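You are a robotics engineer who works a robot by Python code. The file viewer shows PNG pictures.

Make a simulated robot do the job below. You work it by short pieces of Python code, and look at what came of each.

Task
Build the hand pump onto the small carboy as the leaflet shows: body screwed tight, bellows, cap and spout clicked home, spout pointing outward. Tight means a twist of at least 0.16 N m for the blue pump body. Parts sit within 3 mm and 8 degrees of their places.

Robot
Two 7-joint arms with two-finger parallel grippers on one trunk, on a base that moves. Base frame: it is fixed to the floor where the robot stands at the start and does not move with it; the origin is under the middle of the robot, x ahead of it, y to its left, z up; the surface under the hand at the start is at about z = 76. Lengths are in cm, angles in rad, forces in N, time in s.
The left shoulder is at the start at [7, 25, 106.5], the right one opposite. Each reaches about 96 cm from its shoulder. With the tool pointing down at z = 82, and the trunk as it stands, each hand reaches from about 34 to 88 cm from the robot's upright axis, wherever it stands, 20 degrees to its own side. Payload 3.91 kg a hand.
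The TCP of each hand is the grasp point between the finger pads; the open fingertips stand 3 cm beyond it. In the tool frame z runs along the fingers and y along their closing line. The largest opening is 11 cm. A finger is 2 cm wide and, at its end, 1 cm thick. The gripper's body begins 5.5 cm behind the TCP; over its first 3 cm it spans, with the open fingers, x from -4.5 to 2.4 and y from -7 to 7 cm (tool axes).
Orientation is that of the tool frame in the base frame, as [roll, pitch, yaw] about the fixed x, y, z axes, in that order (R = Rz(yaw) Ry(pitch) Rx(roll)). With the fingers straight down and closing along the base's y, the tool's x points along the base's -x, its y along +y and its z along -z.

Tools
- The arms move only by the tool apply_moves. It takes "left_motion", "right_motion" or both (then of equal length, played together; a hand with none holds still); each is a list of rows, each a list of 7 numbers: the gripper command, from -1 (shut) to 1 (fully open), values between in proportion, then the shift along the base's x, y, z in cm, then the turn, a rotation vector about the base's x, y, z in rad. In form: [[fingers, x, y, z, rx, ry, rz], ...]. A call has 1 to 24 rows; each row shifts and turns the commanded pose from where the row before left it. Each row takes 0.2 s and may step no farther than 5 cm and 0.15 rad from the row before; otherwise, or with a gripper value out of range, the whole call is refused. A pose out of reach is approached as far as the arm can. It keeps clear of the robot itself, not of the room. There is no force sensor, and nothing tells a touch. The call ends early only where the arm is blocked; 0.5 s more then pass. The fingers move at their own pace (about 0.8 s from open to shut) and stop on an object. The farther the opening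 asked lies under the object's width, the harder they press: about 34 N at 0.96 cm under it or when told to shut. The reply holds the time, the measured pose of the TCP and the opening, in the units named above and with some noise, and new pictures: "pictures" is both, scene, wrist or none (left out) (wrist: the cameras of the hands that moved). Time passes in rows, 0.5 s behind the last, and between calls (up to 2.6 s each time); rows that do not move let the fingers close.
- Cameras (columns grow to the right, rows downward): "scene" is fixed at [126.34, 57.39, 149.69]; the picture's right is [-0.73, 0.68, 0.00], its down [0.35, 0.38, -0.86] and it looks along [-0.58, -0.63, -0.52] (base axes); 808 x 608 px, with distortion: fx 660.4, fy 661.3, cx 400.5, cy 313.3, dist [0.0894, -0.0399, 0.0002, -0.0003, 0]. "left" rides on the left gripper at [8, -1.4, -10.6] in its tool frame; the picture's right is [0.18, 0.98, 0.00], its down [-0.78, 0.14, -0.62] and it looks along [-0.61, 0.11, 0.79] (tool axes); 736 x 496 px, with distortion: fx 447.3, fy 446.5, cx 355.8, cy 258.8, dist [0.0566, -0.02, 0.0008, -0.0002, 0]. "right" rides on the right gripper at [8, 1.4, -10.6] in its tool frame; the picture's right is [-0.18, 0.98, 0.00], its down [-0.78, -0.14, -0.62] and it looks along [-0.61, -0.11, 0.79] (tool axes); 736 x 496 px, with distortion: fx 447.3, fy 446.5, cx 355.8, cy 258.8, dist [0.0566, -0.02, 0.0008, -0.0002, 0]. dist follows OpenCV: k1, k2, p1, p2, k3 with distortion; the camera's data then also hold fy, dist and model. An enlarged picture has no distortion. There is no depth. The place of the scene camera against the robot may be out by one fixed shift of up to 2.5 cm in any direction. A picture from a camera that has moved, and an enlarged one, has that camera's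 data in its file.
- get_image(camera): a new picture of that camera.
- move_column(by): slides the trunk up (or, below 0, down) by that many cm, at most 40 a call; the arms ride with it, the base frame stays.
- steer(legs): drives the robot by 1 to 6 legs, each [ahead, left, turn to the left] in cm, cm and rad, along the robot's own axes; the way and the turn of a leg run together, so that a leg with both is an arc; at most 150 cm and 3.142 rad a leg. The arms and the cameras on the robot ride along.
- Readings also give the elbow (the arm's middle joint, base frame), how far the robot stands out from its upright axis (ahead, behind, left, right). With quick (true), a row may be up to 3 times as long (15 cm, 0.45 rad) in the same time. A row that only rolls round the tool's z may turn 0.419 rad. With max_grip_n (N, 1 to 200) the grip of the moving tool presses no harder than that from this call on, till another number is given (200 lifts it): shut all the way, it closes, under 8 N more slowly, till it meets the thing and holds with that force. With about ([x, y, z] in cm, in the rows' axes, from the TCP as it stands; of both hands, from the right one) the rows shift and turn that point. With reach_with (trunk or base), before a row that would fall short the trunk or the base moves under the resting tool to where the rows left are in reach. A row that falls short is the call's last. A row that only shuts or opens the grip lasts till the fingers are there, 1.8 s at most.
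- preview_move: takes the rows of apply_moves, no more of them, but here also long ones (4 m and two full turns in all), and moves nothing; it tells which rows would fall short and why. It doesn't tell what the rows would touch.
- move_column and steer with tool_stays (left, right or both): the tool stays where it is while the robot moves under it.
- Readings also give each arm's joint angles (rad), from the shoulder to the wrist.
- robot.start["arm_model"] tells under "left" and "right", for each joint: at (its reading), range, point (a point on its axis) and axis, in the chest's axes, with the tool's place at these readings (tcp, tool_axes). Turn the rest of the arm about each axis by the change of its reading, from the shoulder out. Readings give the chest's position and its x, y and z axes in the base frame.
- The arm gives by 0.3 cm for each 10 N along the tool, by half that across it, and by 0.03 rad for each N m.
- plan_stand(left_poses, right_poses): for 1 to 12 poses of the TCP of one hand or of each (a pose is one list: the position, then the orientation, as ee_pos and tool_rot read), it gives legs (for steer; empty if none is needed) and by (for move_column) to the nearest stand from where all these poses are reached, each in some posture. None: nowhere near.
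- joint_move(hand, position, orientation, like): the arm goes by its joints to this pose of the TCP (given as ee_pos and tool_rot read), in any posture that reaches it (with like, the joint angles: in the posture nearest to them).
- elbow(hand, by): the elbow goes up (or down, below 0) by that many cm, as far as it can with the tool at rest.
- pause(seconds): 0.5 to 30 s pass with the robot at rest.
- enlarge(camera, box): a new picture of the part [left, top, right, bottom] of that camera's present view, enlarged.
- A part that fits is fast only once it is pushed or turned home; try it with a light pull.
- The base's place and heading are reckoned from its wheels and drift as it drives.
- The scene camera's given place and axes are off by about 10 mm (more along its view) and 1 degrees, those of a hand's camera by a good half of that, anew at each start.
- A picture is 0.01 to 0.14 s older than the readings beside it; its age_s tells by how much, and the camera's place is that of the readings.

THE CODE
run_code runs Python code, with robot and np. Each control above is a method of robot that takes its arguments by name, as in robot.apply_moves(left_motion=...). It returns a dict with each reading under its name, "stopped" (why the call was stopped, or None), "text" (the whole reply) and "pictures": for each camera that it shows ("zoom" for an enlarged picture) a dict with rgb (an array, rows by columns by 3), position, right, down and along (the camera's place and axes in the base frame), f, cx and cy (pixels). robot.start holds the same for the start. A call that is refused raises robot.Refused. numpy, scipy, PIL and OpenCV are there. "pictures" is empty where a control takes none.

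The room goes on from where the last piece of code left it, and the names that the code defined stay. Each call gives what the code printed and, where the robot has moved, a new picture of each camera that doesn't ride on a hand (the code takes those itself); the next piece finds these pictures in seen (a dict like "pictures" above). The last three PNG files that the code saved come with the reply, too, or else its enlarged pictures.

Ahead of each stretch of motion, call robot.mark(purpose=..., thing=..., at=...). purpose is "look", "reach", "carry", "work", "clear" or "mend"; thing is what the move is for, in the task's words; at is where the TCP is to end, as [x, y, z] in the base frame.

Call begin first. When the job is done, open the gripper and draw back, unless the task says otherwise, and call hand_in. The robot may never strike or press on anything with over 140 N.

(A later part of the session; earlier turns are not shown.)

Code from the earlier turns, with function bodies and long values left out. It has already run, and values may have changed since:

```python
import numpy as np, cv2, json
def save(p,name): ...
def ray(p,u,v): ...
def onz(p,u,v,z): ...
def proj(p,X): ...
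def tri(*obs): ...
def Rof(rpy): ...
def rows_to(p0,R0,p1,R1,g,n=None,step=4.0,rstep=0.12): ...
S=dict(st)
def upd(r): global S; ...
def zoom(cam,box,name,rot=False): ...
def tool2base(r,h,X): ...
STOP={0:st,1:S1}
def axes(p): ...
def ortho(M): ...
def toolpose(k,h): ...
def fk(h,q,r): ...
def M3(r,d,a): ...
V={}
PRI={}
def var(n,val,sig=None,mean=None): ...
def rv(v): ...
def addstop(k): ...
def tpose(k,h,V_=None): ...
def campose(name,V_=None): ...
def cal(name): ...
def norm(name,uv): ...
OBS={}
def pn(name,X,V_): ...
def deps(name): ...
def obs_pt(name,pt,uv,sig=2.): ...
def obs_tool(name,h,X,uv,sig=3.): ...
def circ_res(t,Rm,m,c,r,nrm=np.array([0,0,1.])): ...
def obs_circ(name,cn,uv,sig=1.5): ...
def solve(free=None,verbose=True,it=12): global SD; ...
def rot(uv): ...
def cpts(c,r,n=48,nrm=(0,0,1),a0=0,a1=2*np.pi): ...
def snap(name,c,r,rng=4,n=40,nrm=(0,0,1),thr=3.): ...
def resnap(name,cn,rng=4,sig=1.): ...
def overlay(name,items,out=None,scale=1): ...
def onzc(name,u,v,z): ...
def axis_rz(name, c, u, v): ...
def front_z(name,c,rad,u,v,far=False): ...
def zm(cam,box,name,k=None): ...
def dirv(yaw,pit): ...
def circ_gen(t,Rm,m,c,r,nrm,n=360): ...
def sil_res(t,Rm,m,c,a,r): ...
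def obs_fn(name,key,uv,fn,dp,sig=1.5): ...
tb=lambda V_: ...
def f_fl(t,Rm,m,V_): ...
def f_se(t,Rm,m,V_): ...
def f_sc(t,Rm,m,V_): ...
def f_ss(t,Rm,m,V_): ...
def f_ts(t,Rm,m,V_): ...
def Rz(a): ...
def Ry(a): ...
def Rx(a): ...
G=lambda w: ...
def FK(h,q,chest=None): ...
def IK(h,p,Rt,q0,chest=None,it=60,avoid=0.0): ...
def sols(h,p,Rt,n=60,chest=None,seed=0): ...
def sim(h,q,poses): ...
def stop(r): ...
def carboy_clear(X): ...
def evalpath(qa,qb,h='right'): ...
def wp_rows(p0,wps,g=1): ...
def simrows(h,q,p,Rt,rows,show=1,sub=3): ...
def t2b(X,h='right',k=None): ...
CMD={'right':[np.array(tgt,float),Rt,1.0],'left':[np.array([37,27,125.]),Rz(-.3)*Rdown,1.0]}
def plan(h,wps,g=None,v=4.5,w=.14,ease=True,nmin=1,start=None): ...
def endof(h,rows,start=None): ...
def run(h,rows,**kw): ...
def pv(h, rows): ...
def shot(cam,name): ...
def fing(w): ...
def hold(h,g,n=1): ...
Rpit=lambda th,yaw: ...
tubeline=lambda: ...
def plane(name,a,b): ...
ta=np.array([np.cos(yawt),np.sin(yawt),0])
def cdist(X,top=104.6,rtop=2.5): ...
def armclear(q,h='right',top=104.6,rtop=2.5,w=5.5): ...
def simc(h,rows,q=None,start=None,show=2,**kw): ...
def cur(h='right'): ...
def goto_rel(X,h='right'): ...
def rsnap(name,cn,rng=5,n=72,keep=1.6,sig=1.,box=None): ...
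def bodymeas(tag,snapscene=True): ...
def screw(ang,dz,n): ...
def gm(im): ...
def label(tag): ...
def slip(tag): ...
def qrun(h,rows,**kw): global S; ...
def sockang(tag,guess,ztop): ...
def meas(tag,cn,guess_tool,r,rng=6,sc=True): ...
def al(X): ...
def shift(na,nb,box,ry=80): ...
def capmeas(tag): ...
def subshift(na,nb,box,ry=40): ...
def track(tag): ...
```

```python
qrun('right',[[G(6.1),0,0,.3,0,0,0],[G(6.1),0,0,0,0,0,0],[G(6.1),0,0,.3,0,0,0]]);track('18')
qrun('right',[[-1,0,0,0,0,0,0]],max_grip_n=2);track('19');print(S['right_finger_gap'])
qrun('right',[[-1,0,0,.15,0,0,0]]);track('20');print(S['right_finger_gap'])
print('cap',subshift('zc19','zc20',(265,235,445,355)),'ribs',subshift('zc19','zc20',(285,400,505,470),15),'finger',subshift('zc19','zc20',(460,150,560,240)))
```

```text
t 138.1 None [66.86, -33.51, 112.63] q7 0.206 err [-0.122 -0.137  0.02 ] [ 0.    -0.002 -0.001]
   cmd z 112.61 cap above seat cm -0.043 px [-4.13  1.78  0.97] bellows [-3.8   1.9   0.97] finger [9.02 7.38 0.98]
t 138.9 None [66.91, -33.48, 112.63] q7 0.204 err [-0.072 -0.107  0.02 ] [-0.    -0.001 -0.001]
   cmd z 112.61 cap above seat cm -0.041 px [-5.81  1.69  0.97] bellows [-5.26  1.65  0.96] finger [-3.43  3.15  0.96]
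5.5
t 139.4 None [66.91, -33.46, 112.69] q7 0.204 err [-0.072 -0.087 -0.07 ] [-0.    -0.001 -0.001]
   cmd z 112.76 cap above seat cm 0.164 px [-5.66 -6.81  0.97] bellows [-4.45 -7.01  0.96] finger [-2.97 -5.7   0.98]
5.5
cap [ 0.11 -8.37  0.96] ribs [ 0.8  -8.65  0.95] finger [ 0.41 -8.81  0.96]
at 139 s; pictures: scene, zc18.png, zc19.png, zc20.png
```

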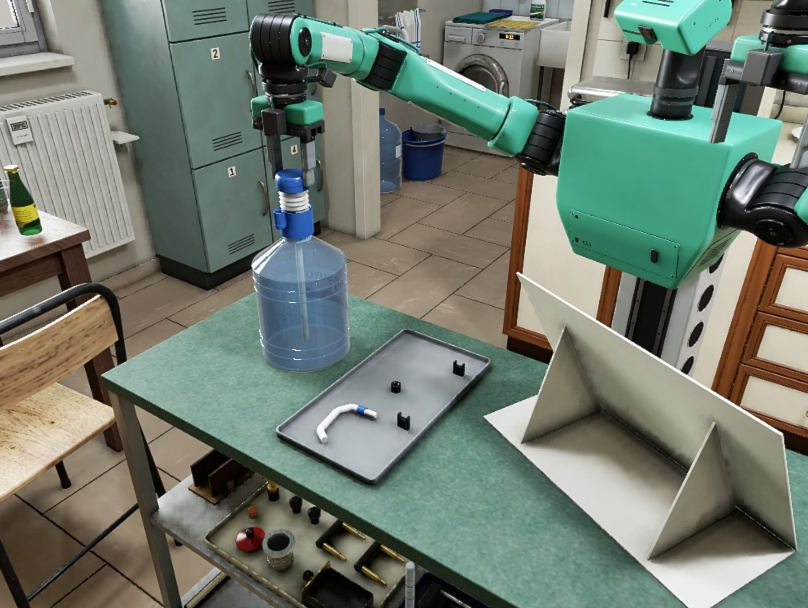

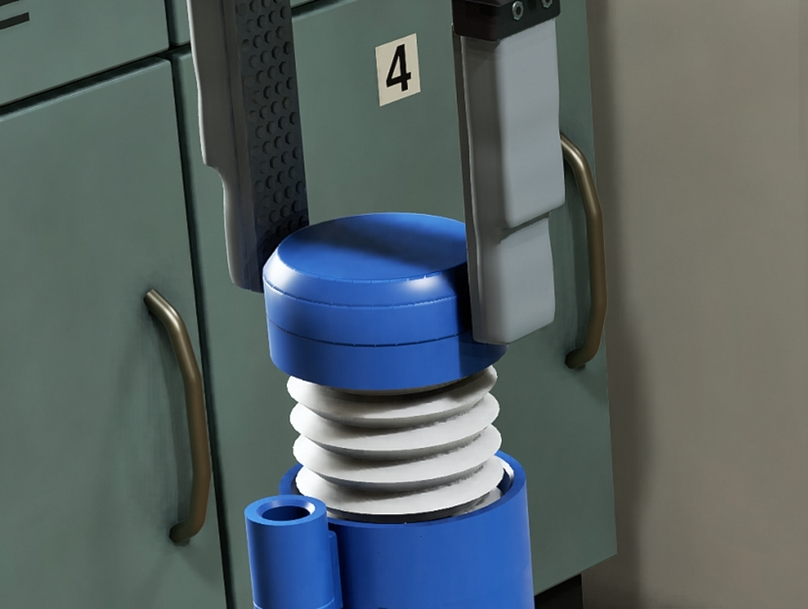

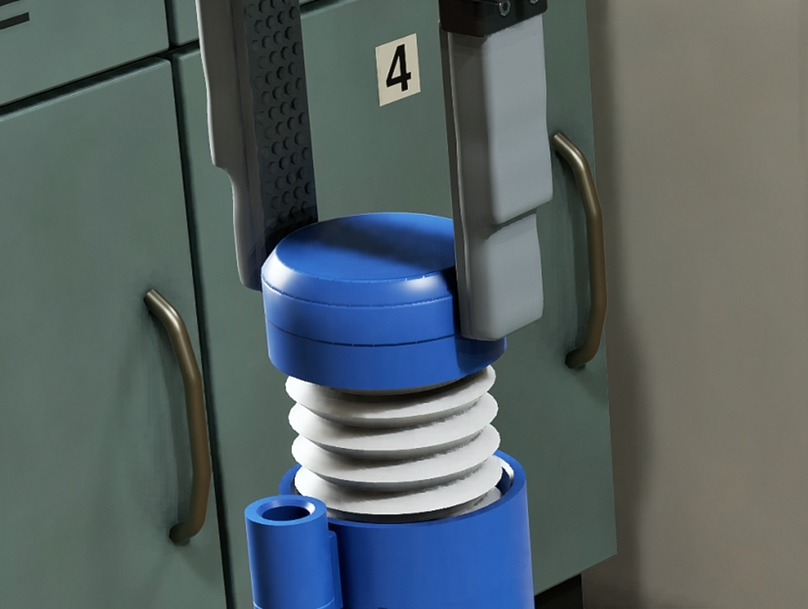

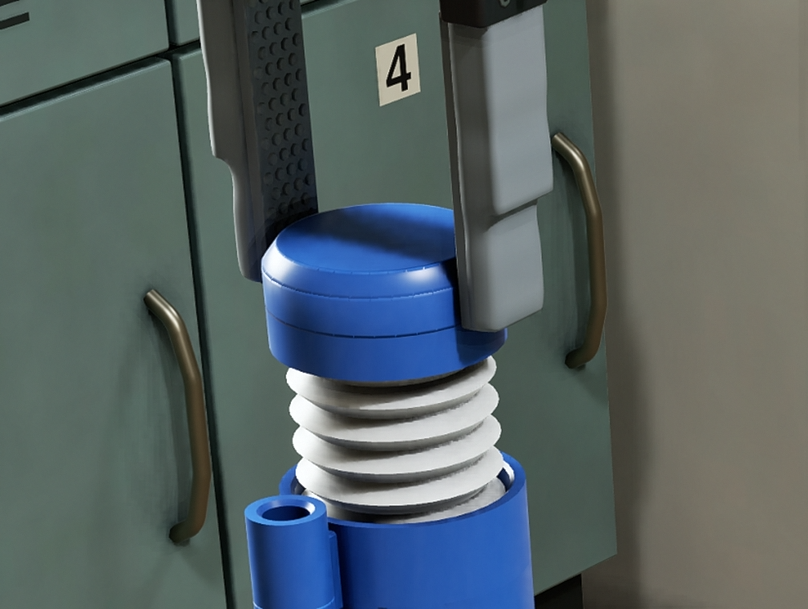

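```python
def trk(tag):
    zm('scene',[245,140,345,225],'zc'+tag);zm('scene',[272,180,322,218],'zd'+tag);zm('right',[300,70,440,200],'rd'+tag)
    a_=subshift('zc9','zc'+tag,(265,235,445,355));b_=subshift('zc9','zc'+tag,(285,400,505,470),15);f_=subshift('zc9','zc'+tag,(460,150,560,240))
    print('   cmd',CMD['right'][0],'above floor: cap',round((1.65-a_[1])/41.5,3),'ribs',round((1.65-b_[1])/41.5,3),'px',a_,b_,'finger',f_)
trk('20')
qrun('right',[[-1,0,0,-.2,0,0,0]]);trk('21')
```

```text
cmd [ 66.982 -33.373 112.76 ] above floor: cap 0.204 ribs 0.209 px [-5.66 -6.81  0.97] [-4.45 -7.01  0.96] finger [-2.97 -5.69  0.98]
t 139.8 None [66.87, -33.37, 112.75] q7 0.204 err [-0.112  0.003  0.19 ] [-0.    -0.001 -0.001]
   cmd [ 66.982 -33.373 112.56 ] above floor: cap 0.084 ribs 0.098 px [-5.74 -1.83  0.95] [-4.24 -2.4   0.92] finger [-3.01 -1.26  0.98]
at 140 s; pictures: scene, zc21.png, zd21.png, rd21.png
```

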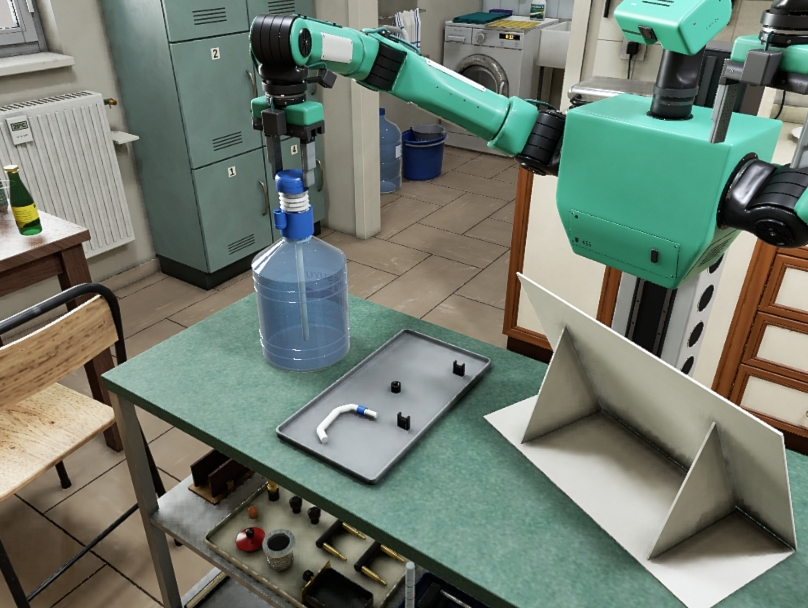

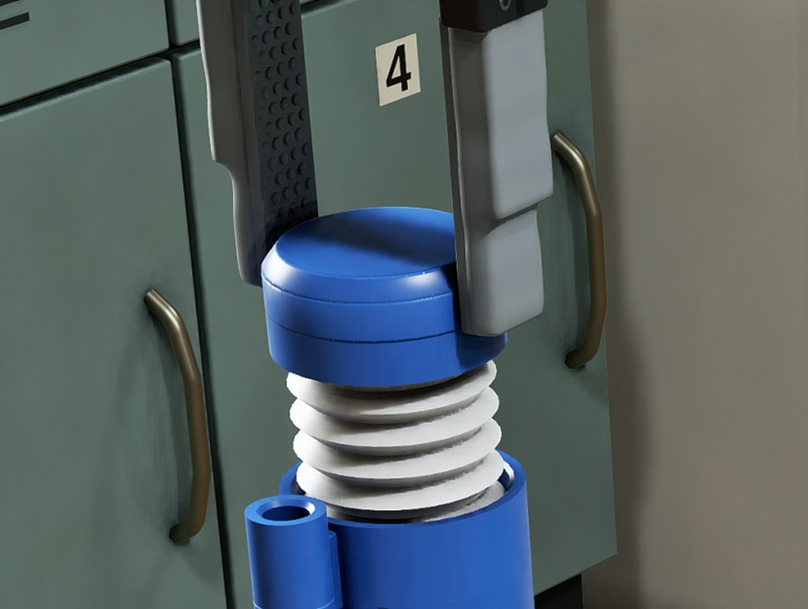

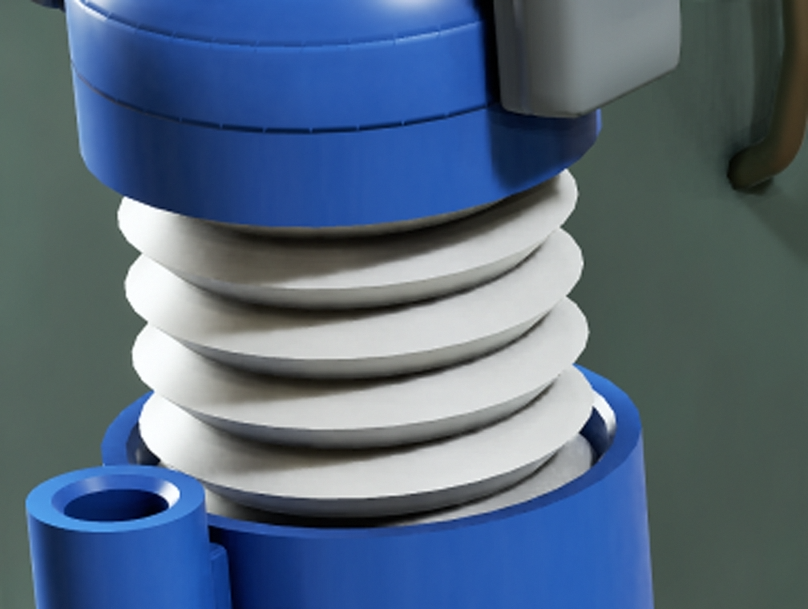

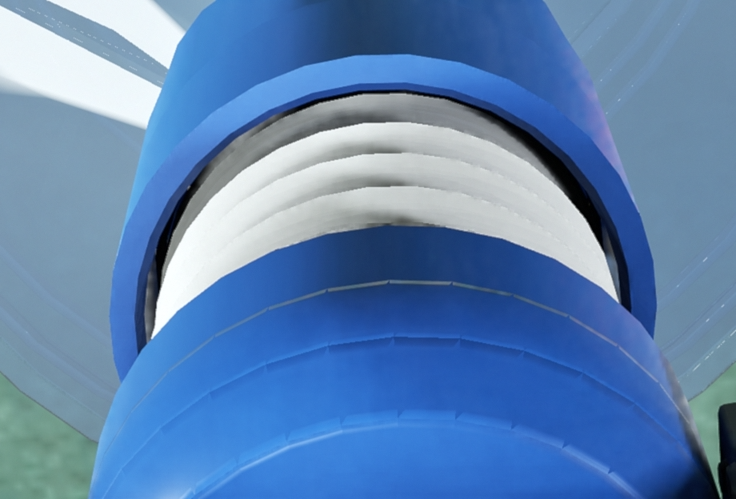

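```python
qrun('right',[[-1,0,0,-.12,0,0,0]]);trk('22')
print('rim in hand cam',subshift('rd21','rd22',(300,45,480,100),25))
```

```text
t 140.3 None [66.93, -33.27, 112.64] q7 0.208 err [-0.052  0.103  0.2  ] [-0.002 -0.004 -0.001]
   cmd [ 66.982 -33.373 112.44 ] above floor: cap -0.026 ribs -0.006 px [-3.31  2.74  0.95] [-2.45  1.9   0.94] finger [-0.06  4.53  0.98]
rim in hand cam [-2.41  7.8   0.88]
at 140 s; pictures: scene, zc22.png, zd22.png, rd22.png
```

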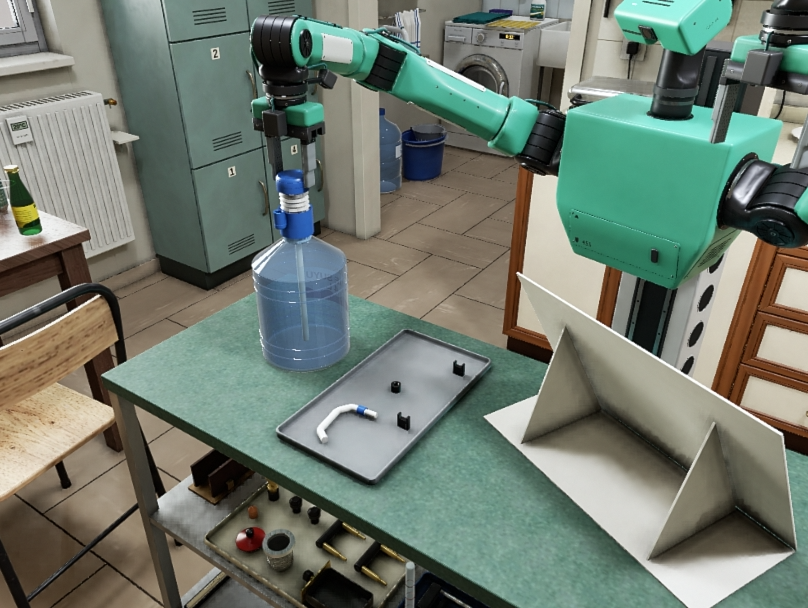

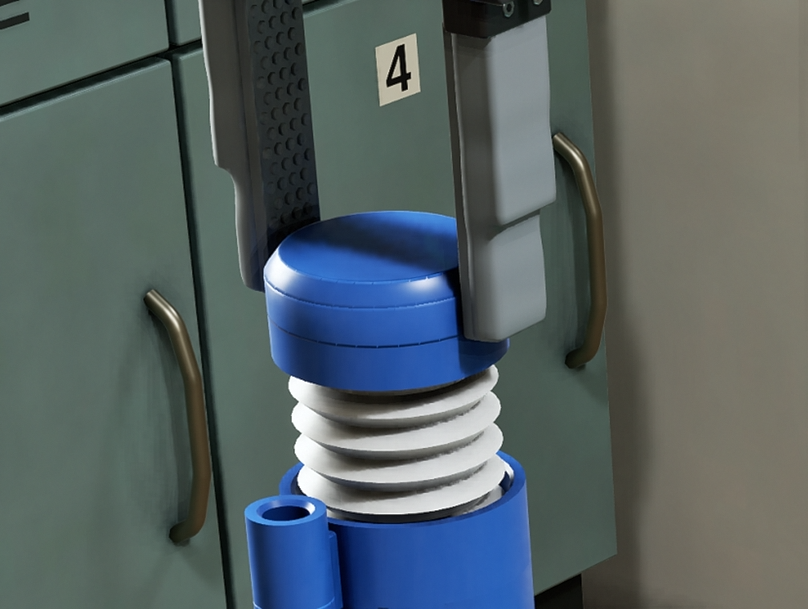

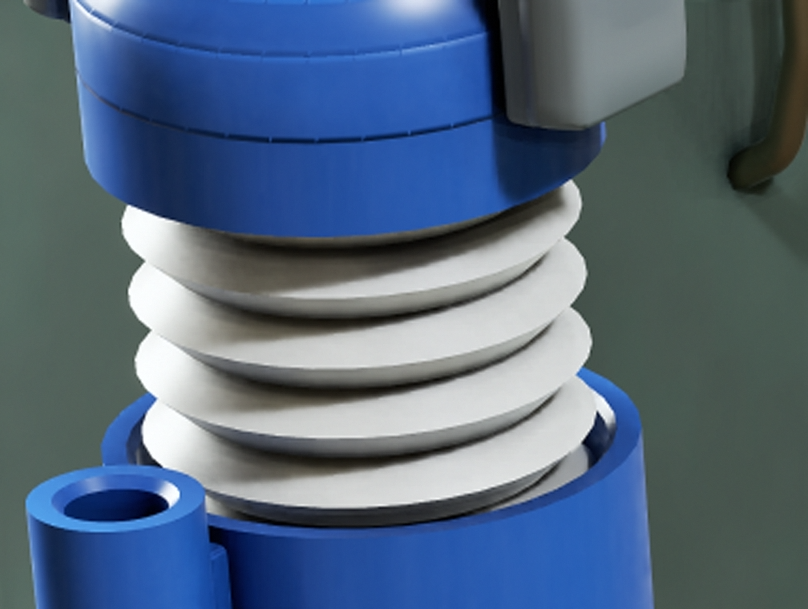

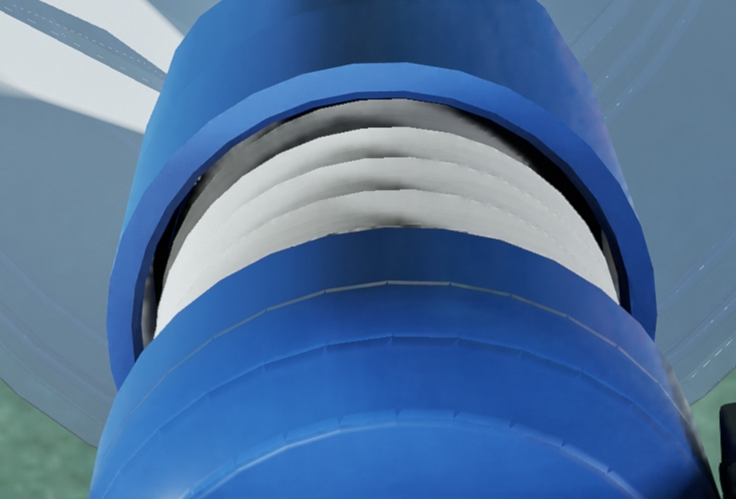

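```python
qrun('right',[[G(6.1),0,0,.1,0,0,0]],max_grip_n=25);trk('23')
c_=capmeas('23');t,Rm=cur();print('cap in tool',Rm.T@(c_[:3]-t),S['right_finger_gap'])
```

```text
t 141.1 None [66.91, -33.28, 112.62] q7 0.208 err [-0.072  0.093  0.08 ] [-0.002 -0.002 -0.001]
   cmd [ 66.982 -33.373 112.54 ] above floor: cap -0.005 ribs -0.007 px [-3.13  1.86  0.98] [-2.77  1.95  0.96] finger [ 9.4  10.11  0.96]
bad []
bad []
[(39, 43), (41, 62), (52, 67)] cap top [ 67.145 -33.327 111.103   2.413] off axis [0.068 0.093]
cap in tool [-0.22  -0.001  1.547] 6.12
at 141 s; pictures: scene, zc23.png, rc23.png, zc23_o.png
```

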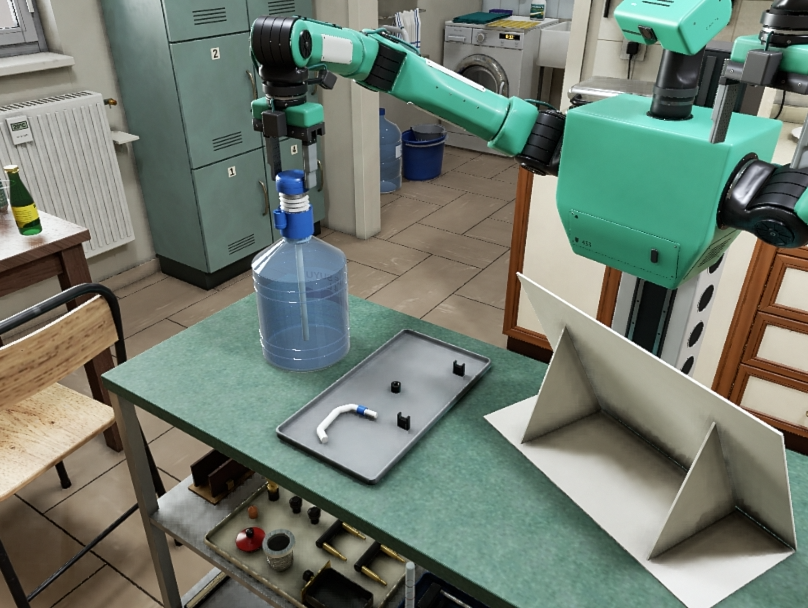

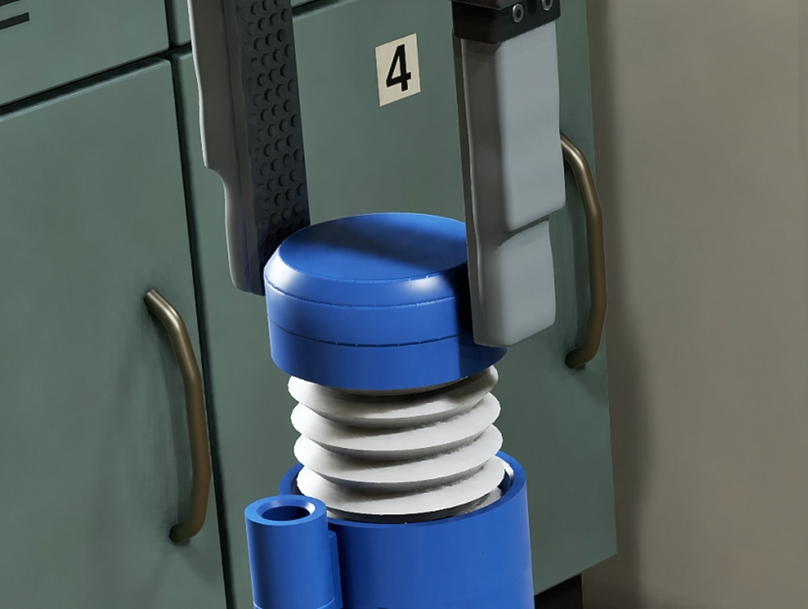

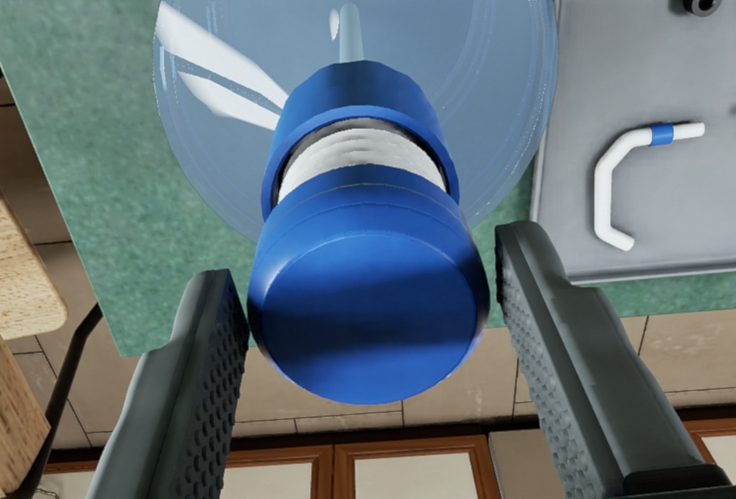

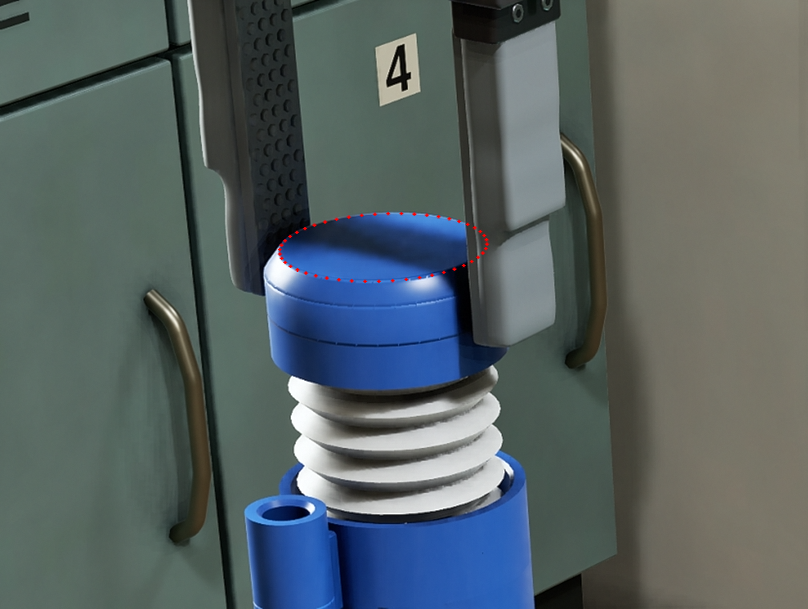

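```python
robot.mark(purpose='mend',thing='bellows, freed from the body by the pull',at=[66.85,-33.45,112.65])
qrun('right',[[-1,0,0,0,0,0,0]],max_grip_n=25);track('24')
ct=np.array([-.22,0,1.55])
up=[[-1,0,0,1.2,0,0,0],[-1,-.06,-.06,2.2,0,0,0],[-1,0,0,2.2,0,0,0],[-1,0,0,1.2,0,0,0]]
if pv('right',up):
    qrun('right',up);zm('scene',[240,120,350,230],'zc25')
    qrun('right',[[-1,0,0,-1.5,0,0,0],[-1,0,0,-1.8,0,0,0],[-1,0,0,-1.4,0,0,0],[-1,0,0,-.9,0,0,0],[-1,0,0,-.7,0,0,0]]);track('26');capmeas('26')
```

```text
t 141.8 None [67.04, -33.46, 112.52] q7 0.206 err [ 0.058 -0.087 -0.02 ] [-0.001  0.001 -0.001]
   cmd z 112.54 cap above seat cm -0.034 px [-4.99  1.43  0.96] bellows [-4.39  1.25  0.96] finger [-5.8   6.82  0.98]
every row is in reach
t 143.1 None [66.98, -33.44, 119.64] q7 0.14 err [ 0.058 -0.007  0.3  ] [ 0.     0.004 -0.002]
t 144.7 None [66.78, -33.52, 113.03] q7 0.199 err [-0.142 -0.087 -0.01 ] [ 0.001  0.002 -0.002]
   cmd z 113.04 cap above seat cm 0.628 px [ -4.35 -26.06   0.98] bellows [-1.01  6.49  0.83] finger [ -4.98 -21.15   0.98]
bad []
bad []
[(62, 70), (26, 58), (25, 48)] cap top [ 66.891 -33.507 111.409   2.406] off axis [-0.186 -0.087]
at 145 s; pictures: scene, zc26.png, rc26.png, zc26_o.png
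```

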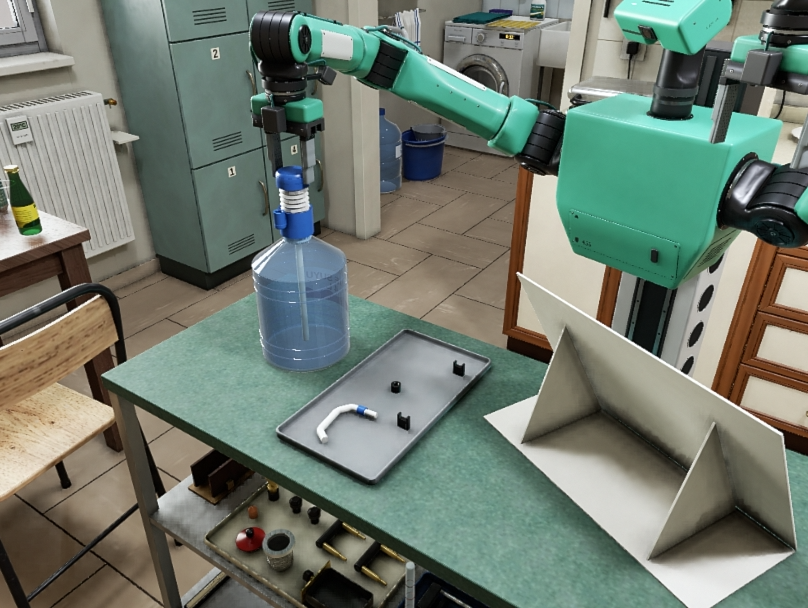

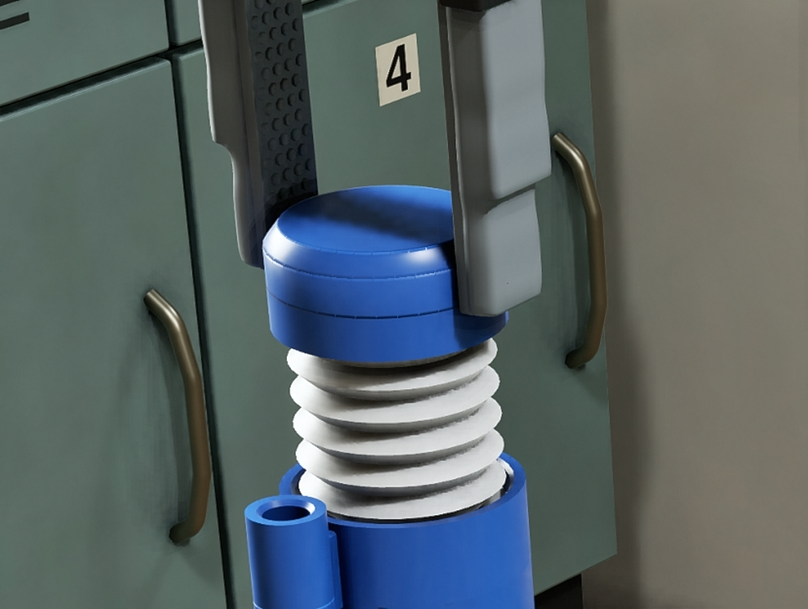

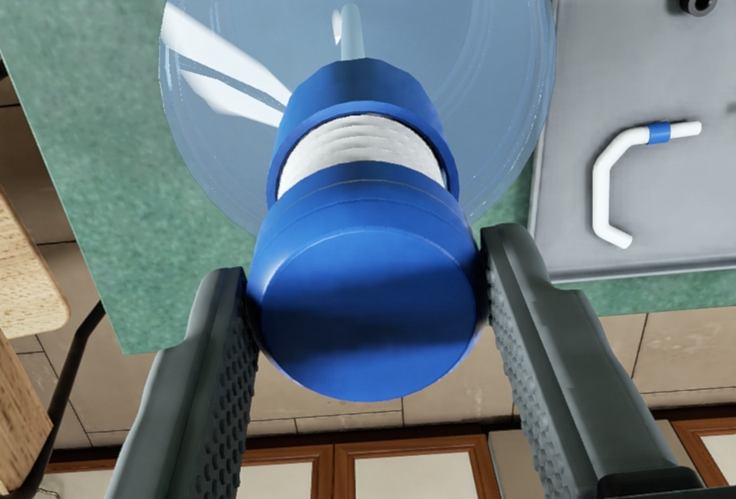

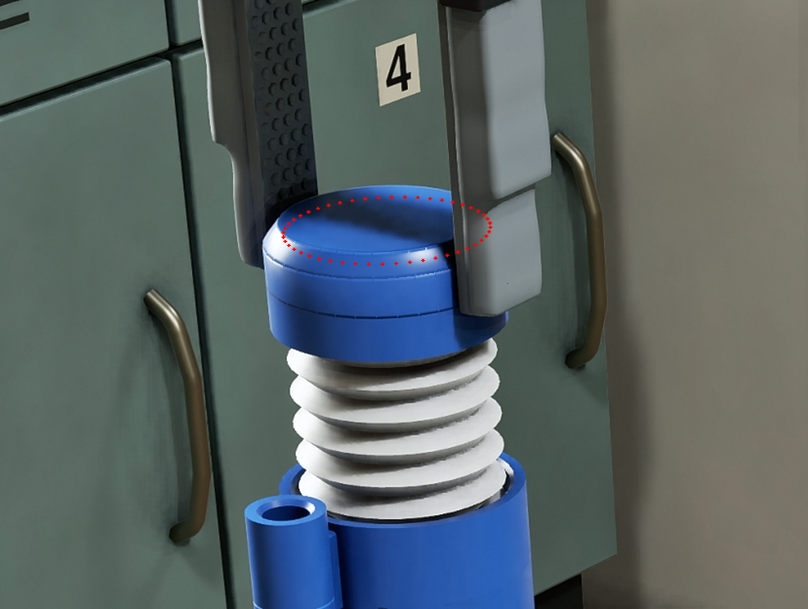

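```python
def capfit(tag,new=True):
    if new: zm('scene',[245,140,345,225],'zc'+tag);zm('right',[200,10,560,370],'rc'+tag)
    k=max(STOP);n='ch'+tag;nn=f'n_right{k}';V[nn][:]=0;PRI[nn]=(np.zeros(6),np.array([.15,.15,.15,.002,.002,.002]))
    a_=subshift('zc9','zc'+tag,(265,235,445,355));u9=proj(cal('zc9'),[67.048,-33.395,111.075])
    rim=subshift('rc9','rc'+tag,(300,95,425,125),20);r9=proj(cal('rc9'),V['bf'][:3]-2.94*ta)
    var('rimpt',V['bf'][:3]-2.94*ta);t,Rm=cur()
    var(n,np.r_[t+Rm@ct,2.41]);PRI[n]=(V[n].copy(),np.array([1,1,1,.003]))
    obs_pt('zc'+tag,n,u9+a_[:2],1);obs_pt('rc'+tag,'rimpt',r9+rim[:2],1);rsnap('rc'+tag,n,4)
    solve(free=[n,nn],verbose=False);del OBS[('rc'+tag,'rimpt')]
    o=[rsnap('rc'+tag,n,3),rsnap('rc'+tag,'bf',2.5)];solve(free=[n,nn],verbose=False)
    for k_ in [('rc'+tag,n),('rc'+tag,'bf'),('zc'+tag,n)]: del OBS[k_]
    print('   cap off axis',V[n][:2]-V['bf'][:2],'above seat',round(V[n][2]-111.09,3),'in tool',cur()[1].T@(V[n][:3]-cur()[0]),o);return V[n]
c_=capfit('26',False);overlay('zc26',[cpts(c_,2.41)]);overlay('rc26',[cpts(c_,2.41),cpts(V['bf'],2.94)])
print('ribs (one pitch up)',subshift('zc9','zc26',(285,400,505,470),32))
```

```text
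bad []
bad []
   cap off axis [-0.044 -0.07 ] above seat 0.581 in tool [-0.131 -0.005  1.508] [(64, 72), (54, 57)]
ribs (one pitch up) [ -3.65 -25.52   0.95]
at 145 s; pictures: zc26_o.png, rc26_o.png
```

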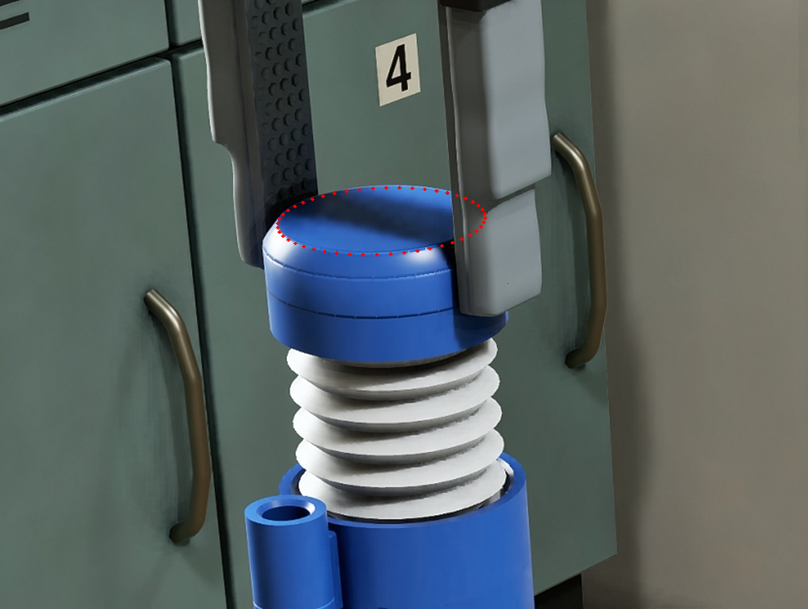

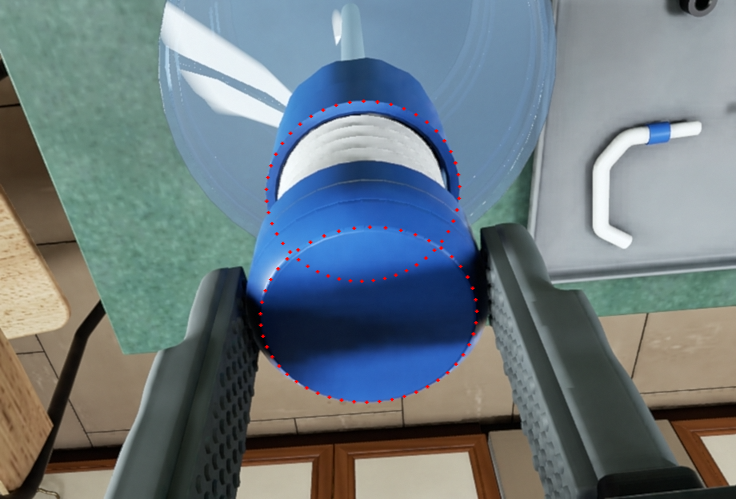

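```python
robot.mark(purpose='work',thing='click the bellows and cap home',at=[66.9,-33.45,112.55])
ct=np.array([-.13,0,1.51]);free=.58
for i,dz in enumerate([-.32,-.2,-.18,-.18]):
    qrun('right',[[-1,.044*(i==0),.07*(i==0),dz,0,0,0]]);free+=dz;print('   free height',round(free,2));track(f'27{i}');capfit(f'27{i}')
```

```text
t 145.2 None [66.87, -33.38, 112.82] q7 0.202 err [-0.096 -0.017  0.1  ] [ 0.001  0.002 -0.002]
   free height 0.26
   cmd z 112.72 cap above seat cm 0.244 px [ -2.52 -10.12   0.97] bellows [-1.95 -9.96  0.97] finger [-3.13 -5.07  0.98]
bad []
bad []
   cap off axis [0.025 0.029] above seat 0.242 in tool [-0.136 -0.002  1.513] [(66, 72), (60, 60)]
t 145.7 None [66.83, -33.48, 112.65] q7 0.204 err [-0.136 -0.117  0.13 ] [ 0.001  0.002 -0.002]
   free height 0.06
   cmd z 112.52 cap above seat cm 0.119 px [-2.21 -4.94  0.98] bellows [-1.74 -4.92  0.97] finger [-3.01  0.29  0.98]
bad []
bad []
   cap off axis [0.024 0.029] above seat 0.122 in tool [-0.154 -0.004  1.54 ] [(65, 72), (51, 60)]
t 146.1 None [66.8, -33.46, 112.62] q7 0.204 err [-0.166 -0.097  0.28 ] [-0.002 -0.001 -0.001]
   free height -0.12
   cmd z 112.34 cap above seat cm 0.102 px [-0.96 -4.23  0.97] bellows [-0.81 -4.2   0.97] finger [-1.64  1.12  0.97]
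bad []
bad []
   cap off axis [0.019 0.059] above seat 0.112 in tool [-0.188 -0.014  1.562] [(62, 72), (52, 59)]
t 146.5 None [66.89, -33.47, 112.54] q7 0.204 err [-0.076 -0.107  0.38 ] [-0.002  0.    -0.001]
   free height -0.3
   cmd z 112.16 cap above seat cm -0.014 px [-0.87  0.6   0.97] bellows [-0.5   0.32  0.97] finger [-1.72  6.08  0.97]
bad []
bad []
   cap off axis [0.018 0.046] above seat -0.012 in tool [-0.178 -0.012  1.552] [(61, 72), (54, 57)]
at 147 s; pictures: scene, rc272.png, zc273.png, rc273.png
```

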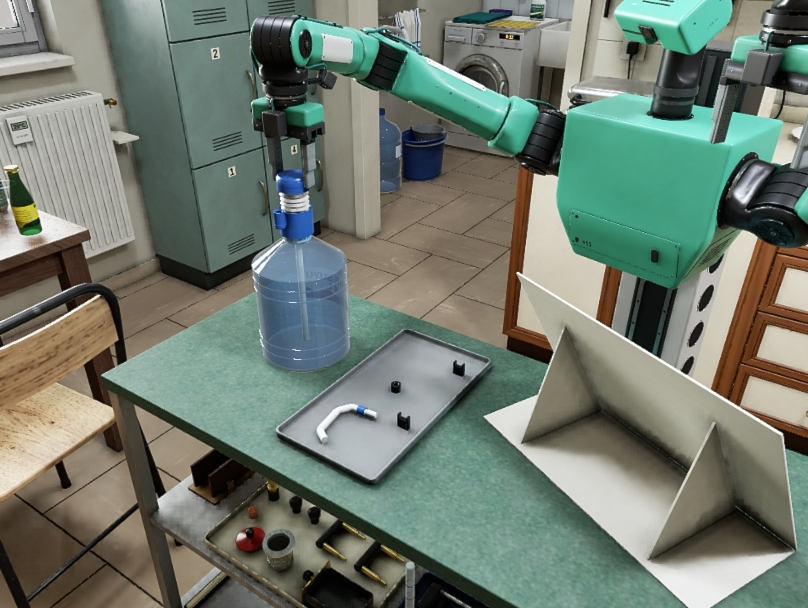

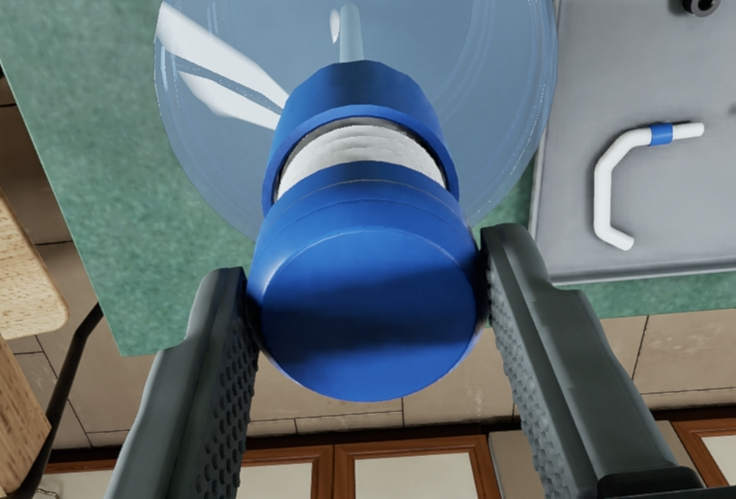

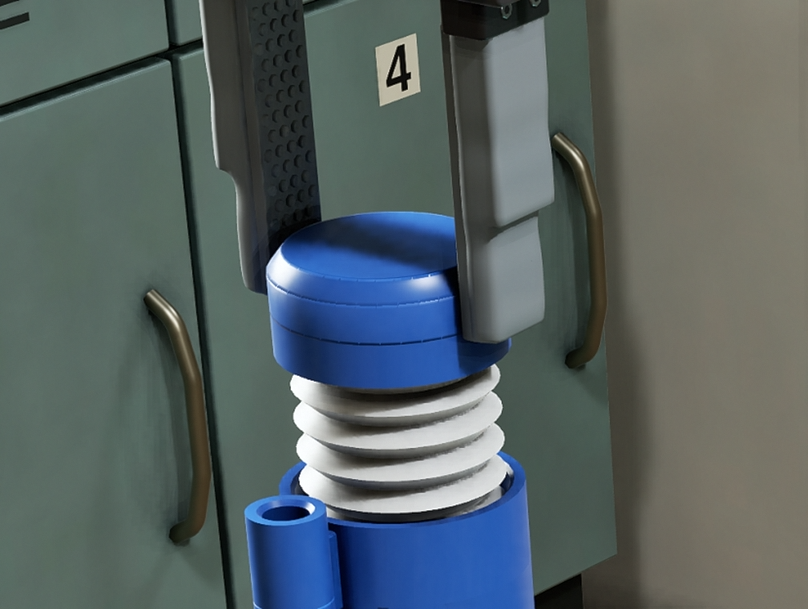

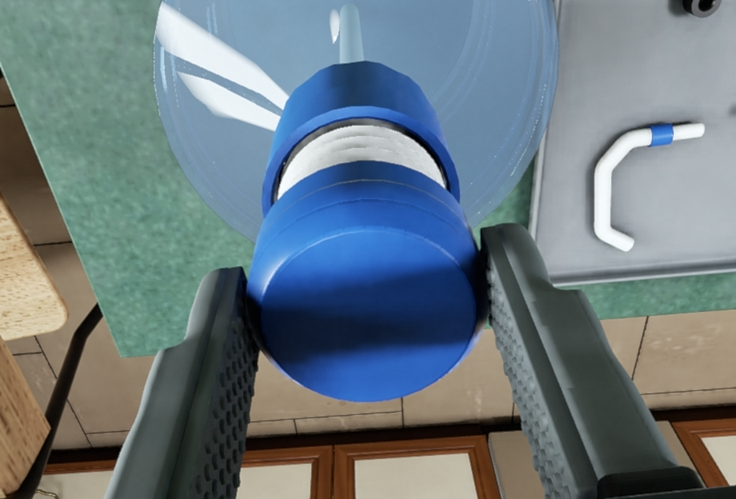

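```python
qrun('right',[[G(6.1),0,0,0,0,0,0]]);track('28');c_=capfit('28');print(S['right_finger_gap'])
print('ribs vs first clicked state',subshift('zc3','zc28',(285,400,505,470),12))
```

```text
t 147.3 None [67.04, -33.41, 112.23] q7 0.204 err [ 0.074 -0.047  0.07 ] [-0.002  0.    -0.001]
   cmd z 112.16 cap above seat cm -0.011 px [-0.85  0.45  0.91] bellows [-0.38  0.29  0.91] finger [ 7.19 22.74  0.98]
bad []
bad []
   cap off axis [-0.012  0.031] above seat -0.02 in tool [-0.018  0.012  1.224] [(63, 72), (52, 57)]
6.11
ribs vs first clicked state [1.49 0.96 0.8 ]
at 147 s; pictures: scene, zc28.png, rc28.png
```

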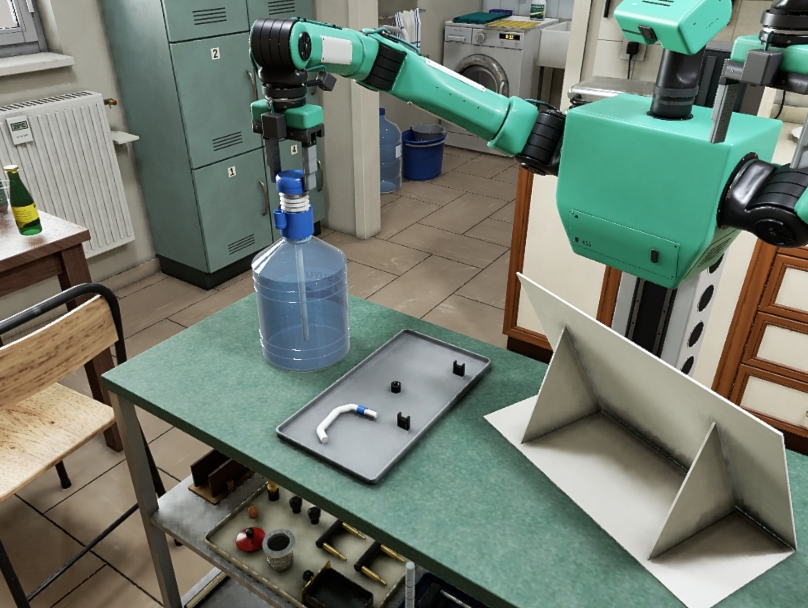

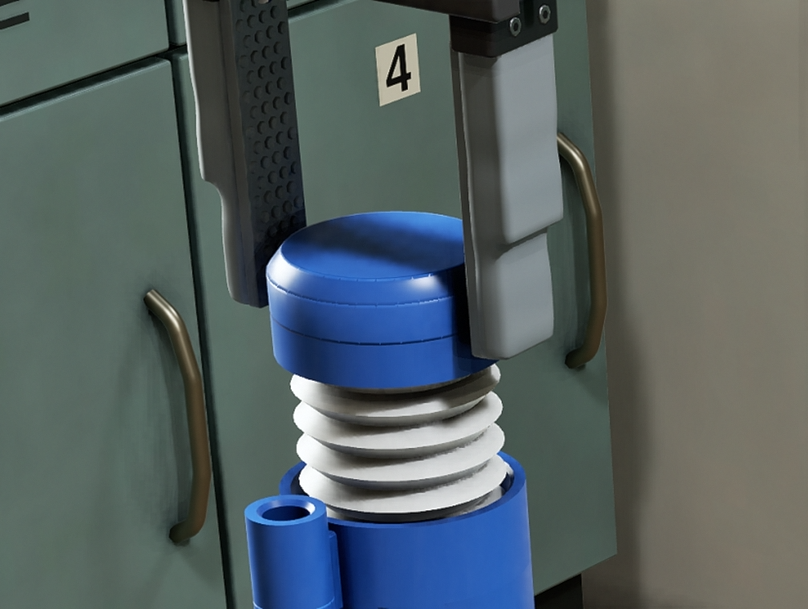

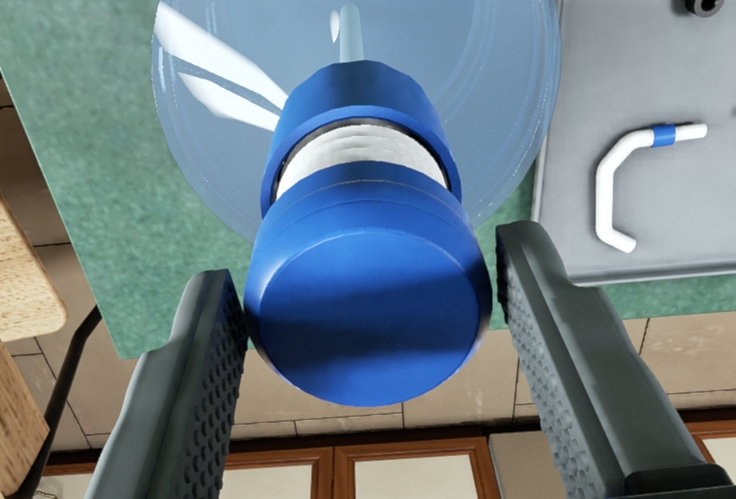

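```python
qrun('right',[[-1,0,0,0,0,0,0]],max_grip_n=1);track('29');print(S['right_finger_gap'])
qrun('right',[[-1,0,0,.1,0,0,0],[-1,0,0,.1,0,0,0]]);track('30');print(S['right_finger_gap'])
print('cap',subshift('zc29','zc30',(265,235,445,355)),'ribs',subshift('zc29','zc30',(285,400,505,470),15),'finger',subshift('zc29','zc30',(460,150,560,240)))
```

```text
t 148.8 None [67.08, -33.36, 112.26] q7 0.204 err [0.114 0.003 0.1  ] [ 0.001  0.008 -0.001]
   cmd z 112.16 cap above seat cm -0.02 px [-1.27  0.83  0.93] bellows [-0.85  0.52  0.95] finger [-3.6  18.56  0.95]
5.44
t 149.5 None [66.96, -33.32, 112.42] q7 0.204 err [-0.006  0.043  0.06 ] [ 0.     0.005 -0.001]
   cmd z 112.36 cap above seat cm 0.146 px [-0.57 -6.04  0.93] bellows [-0.17 -6.13  0.96] finger [-2.72 11.72  0.96]
5.45
cap [ 0.75 -6.88  0.99] ribs [ 0.64 -6.68  0.96] finger [ 0.91 -6.81  0.98]
at 149 s; pictures: scene, zc29.png, zc30.png
```

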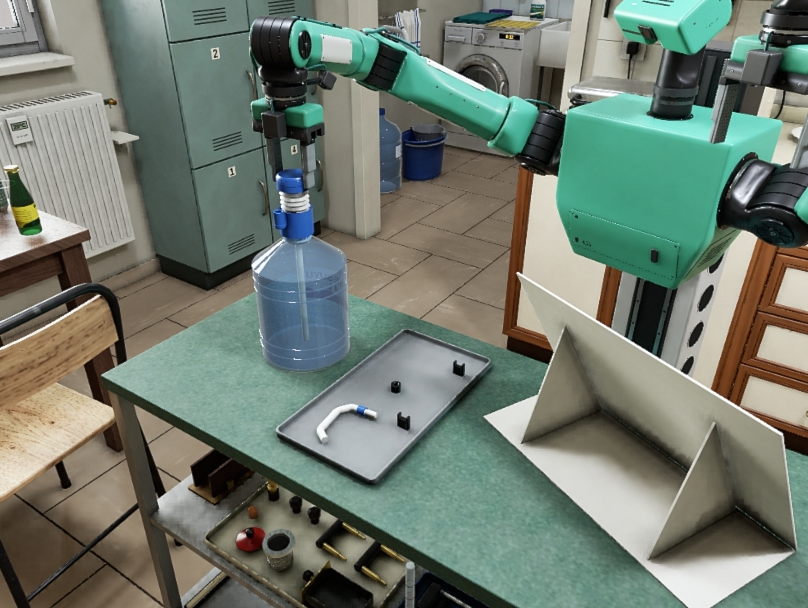

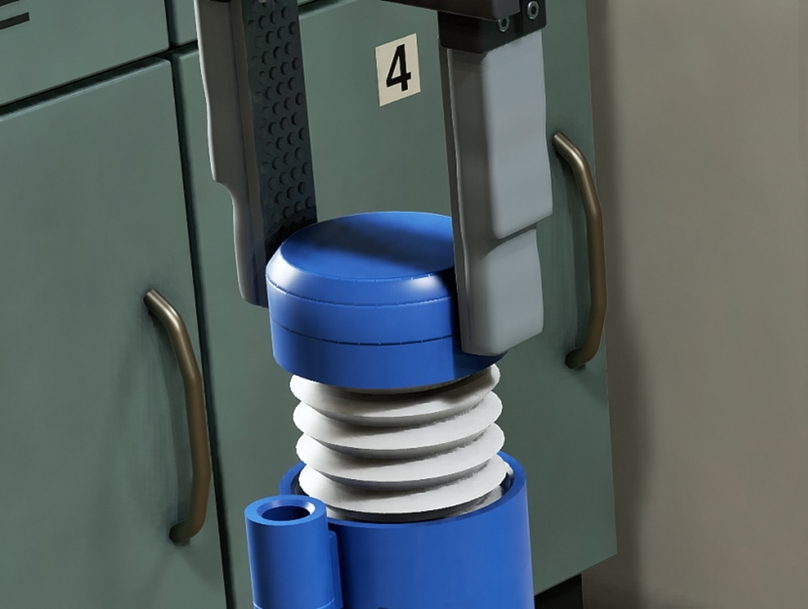

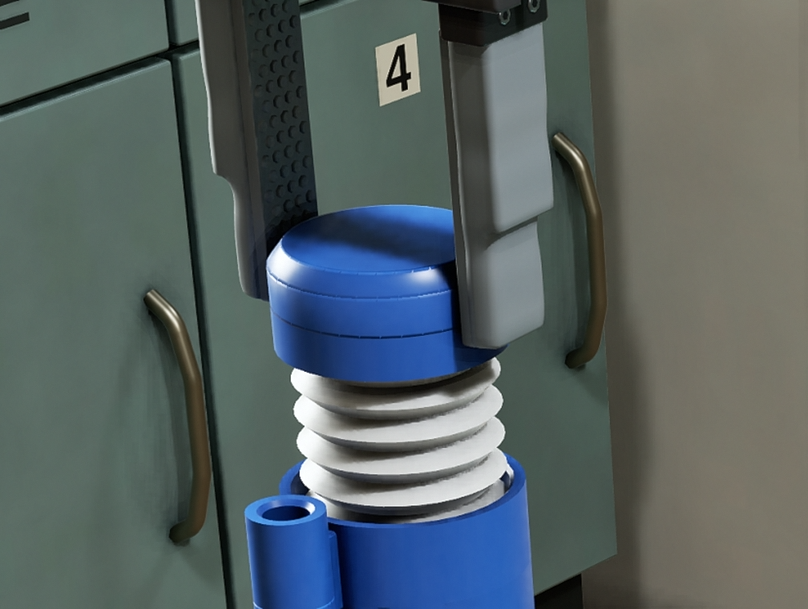

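```python
import inspect
print(CMD['right'][0], CMD['right'][2])
print({k:v for k,v in S.items() if k not in('pictures','text')})
r=robot.get_image(camera='right'); 
from PIL import Image
Image.fromarray(r['pictures']['right']['rgb']).save('r_now.png')
r=robot.get_image(camera='scene'); 
Image.fromarray(r['pictures']['scene']['rgb']).save('s_now.png')
```

```text
[ 66.966 -33.363 112.36 ] -1
{'stopped': None, 't': 149.5, 'left_ee_pos': [36.99, 27.09, 124.89], 'left_tool_rot': [3.139, -0.001, 2.845], 'left_finger_gap': 10.99, 'left_joint angles': [2.562, 0.944, -1.681, 1.908, -0.752, 2.002, -2.321], 'left_elbow': [21.18, 56.13, 127.16], 'right_ee_pos': [66.96, -33.32, 112.42], 'right_tool_rot': [3.14, -0.005, -2.843], 'right_finger_gap': 5.45, 'right_joint angles': [2.147, 0.696, -1.89, 1.229, 1.96, -1.777, 0.204], 'right_elbow': [34.3, -48.95, 123.28], "right joints allow a turn about the tool's z of": [2.967, -3.142], 'trunk travel left (down, up)': [-50.0, 44.0], 'robot x, y, heading': [0.18, -0.12, 0.003], 'stands out': [72.3, 29.0, 63.8, 57.2], 'chest position': [0.41, 0.06, 106.5], 'chest axes': [[1.0, 0.0, -0.0034], [0.0, 1.0, -0.0001], [0.0034, 0.0001, 1.0]]}
at 149 s; pictures: r_now.png, s_now.png
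```

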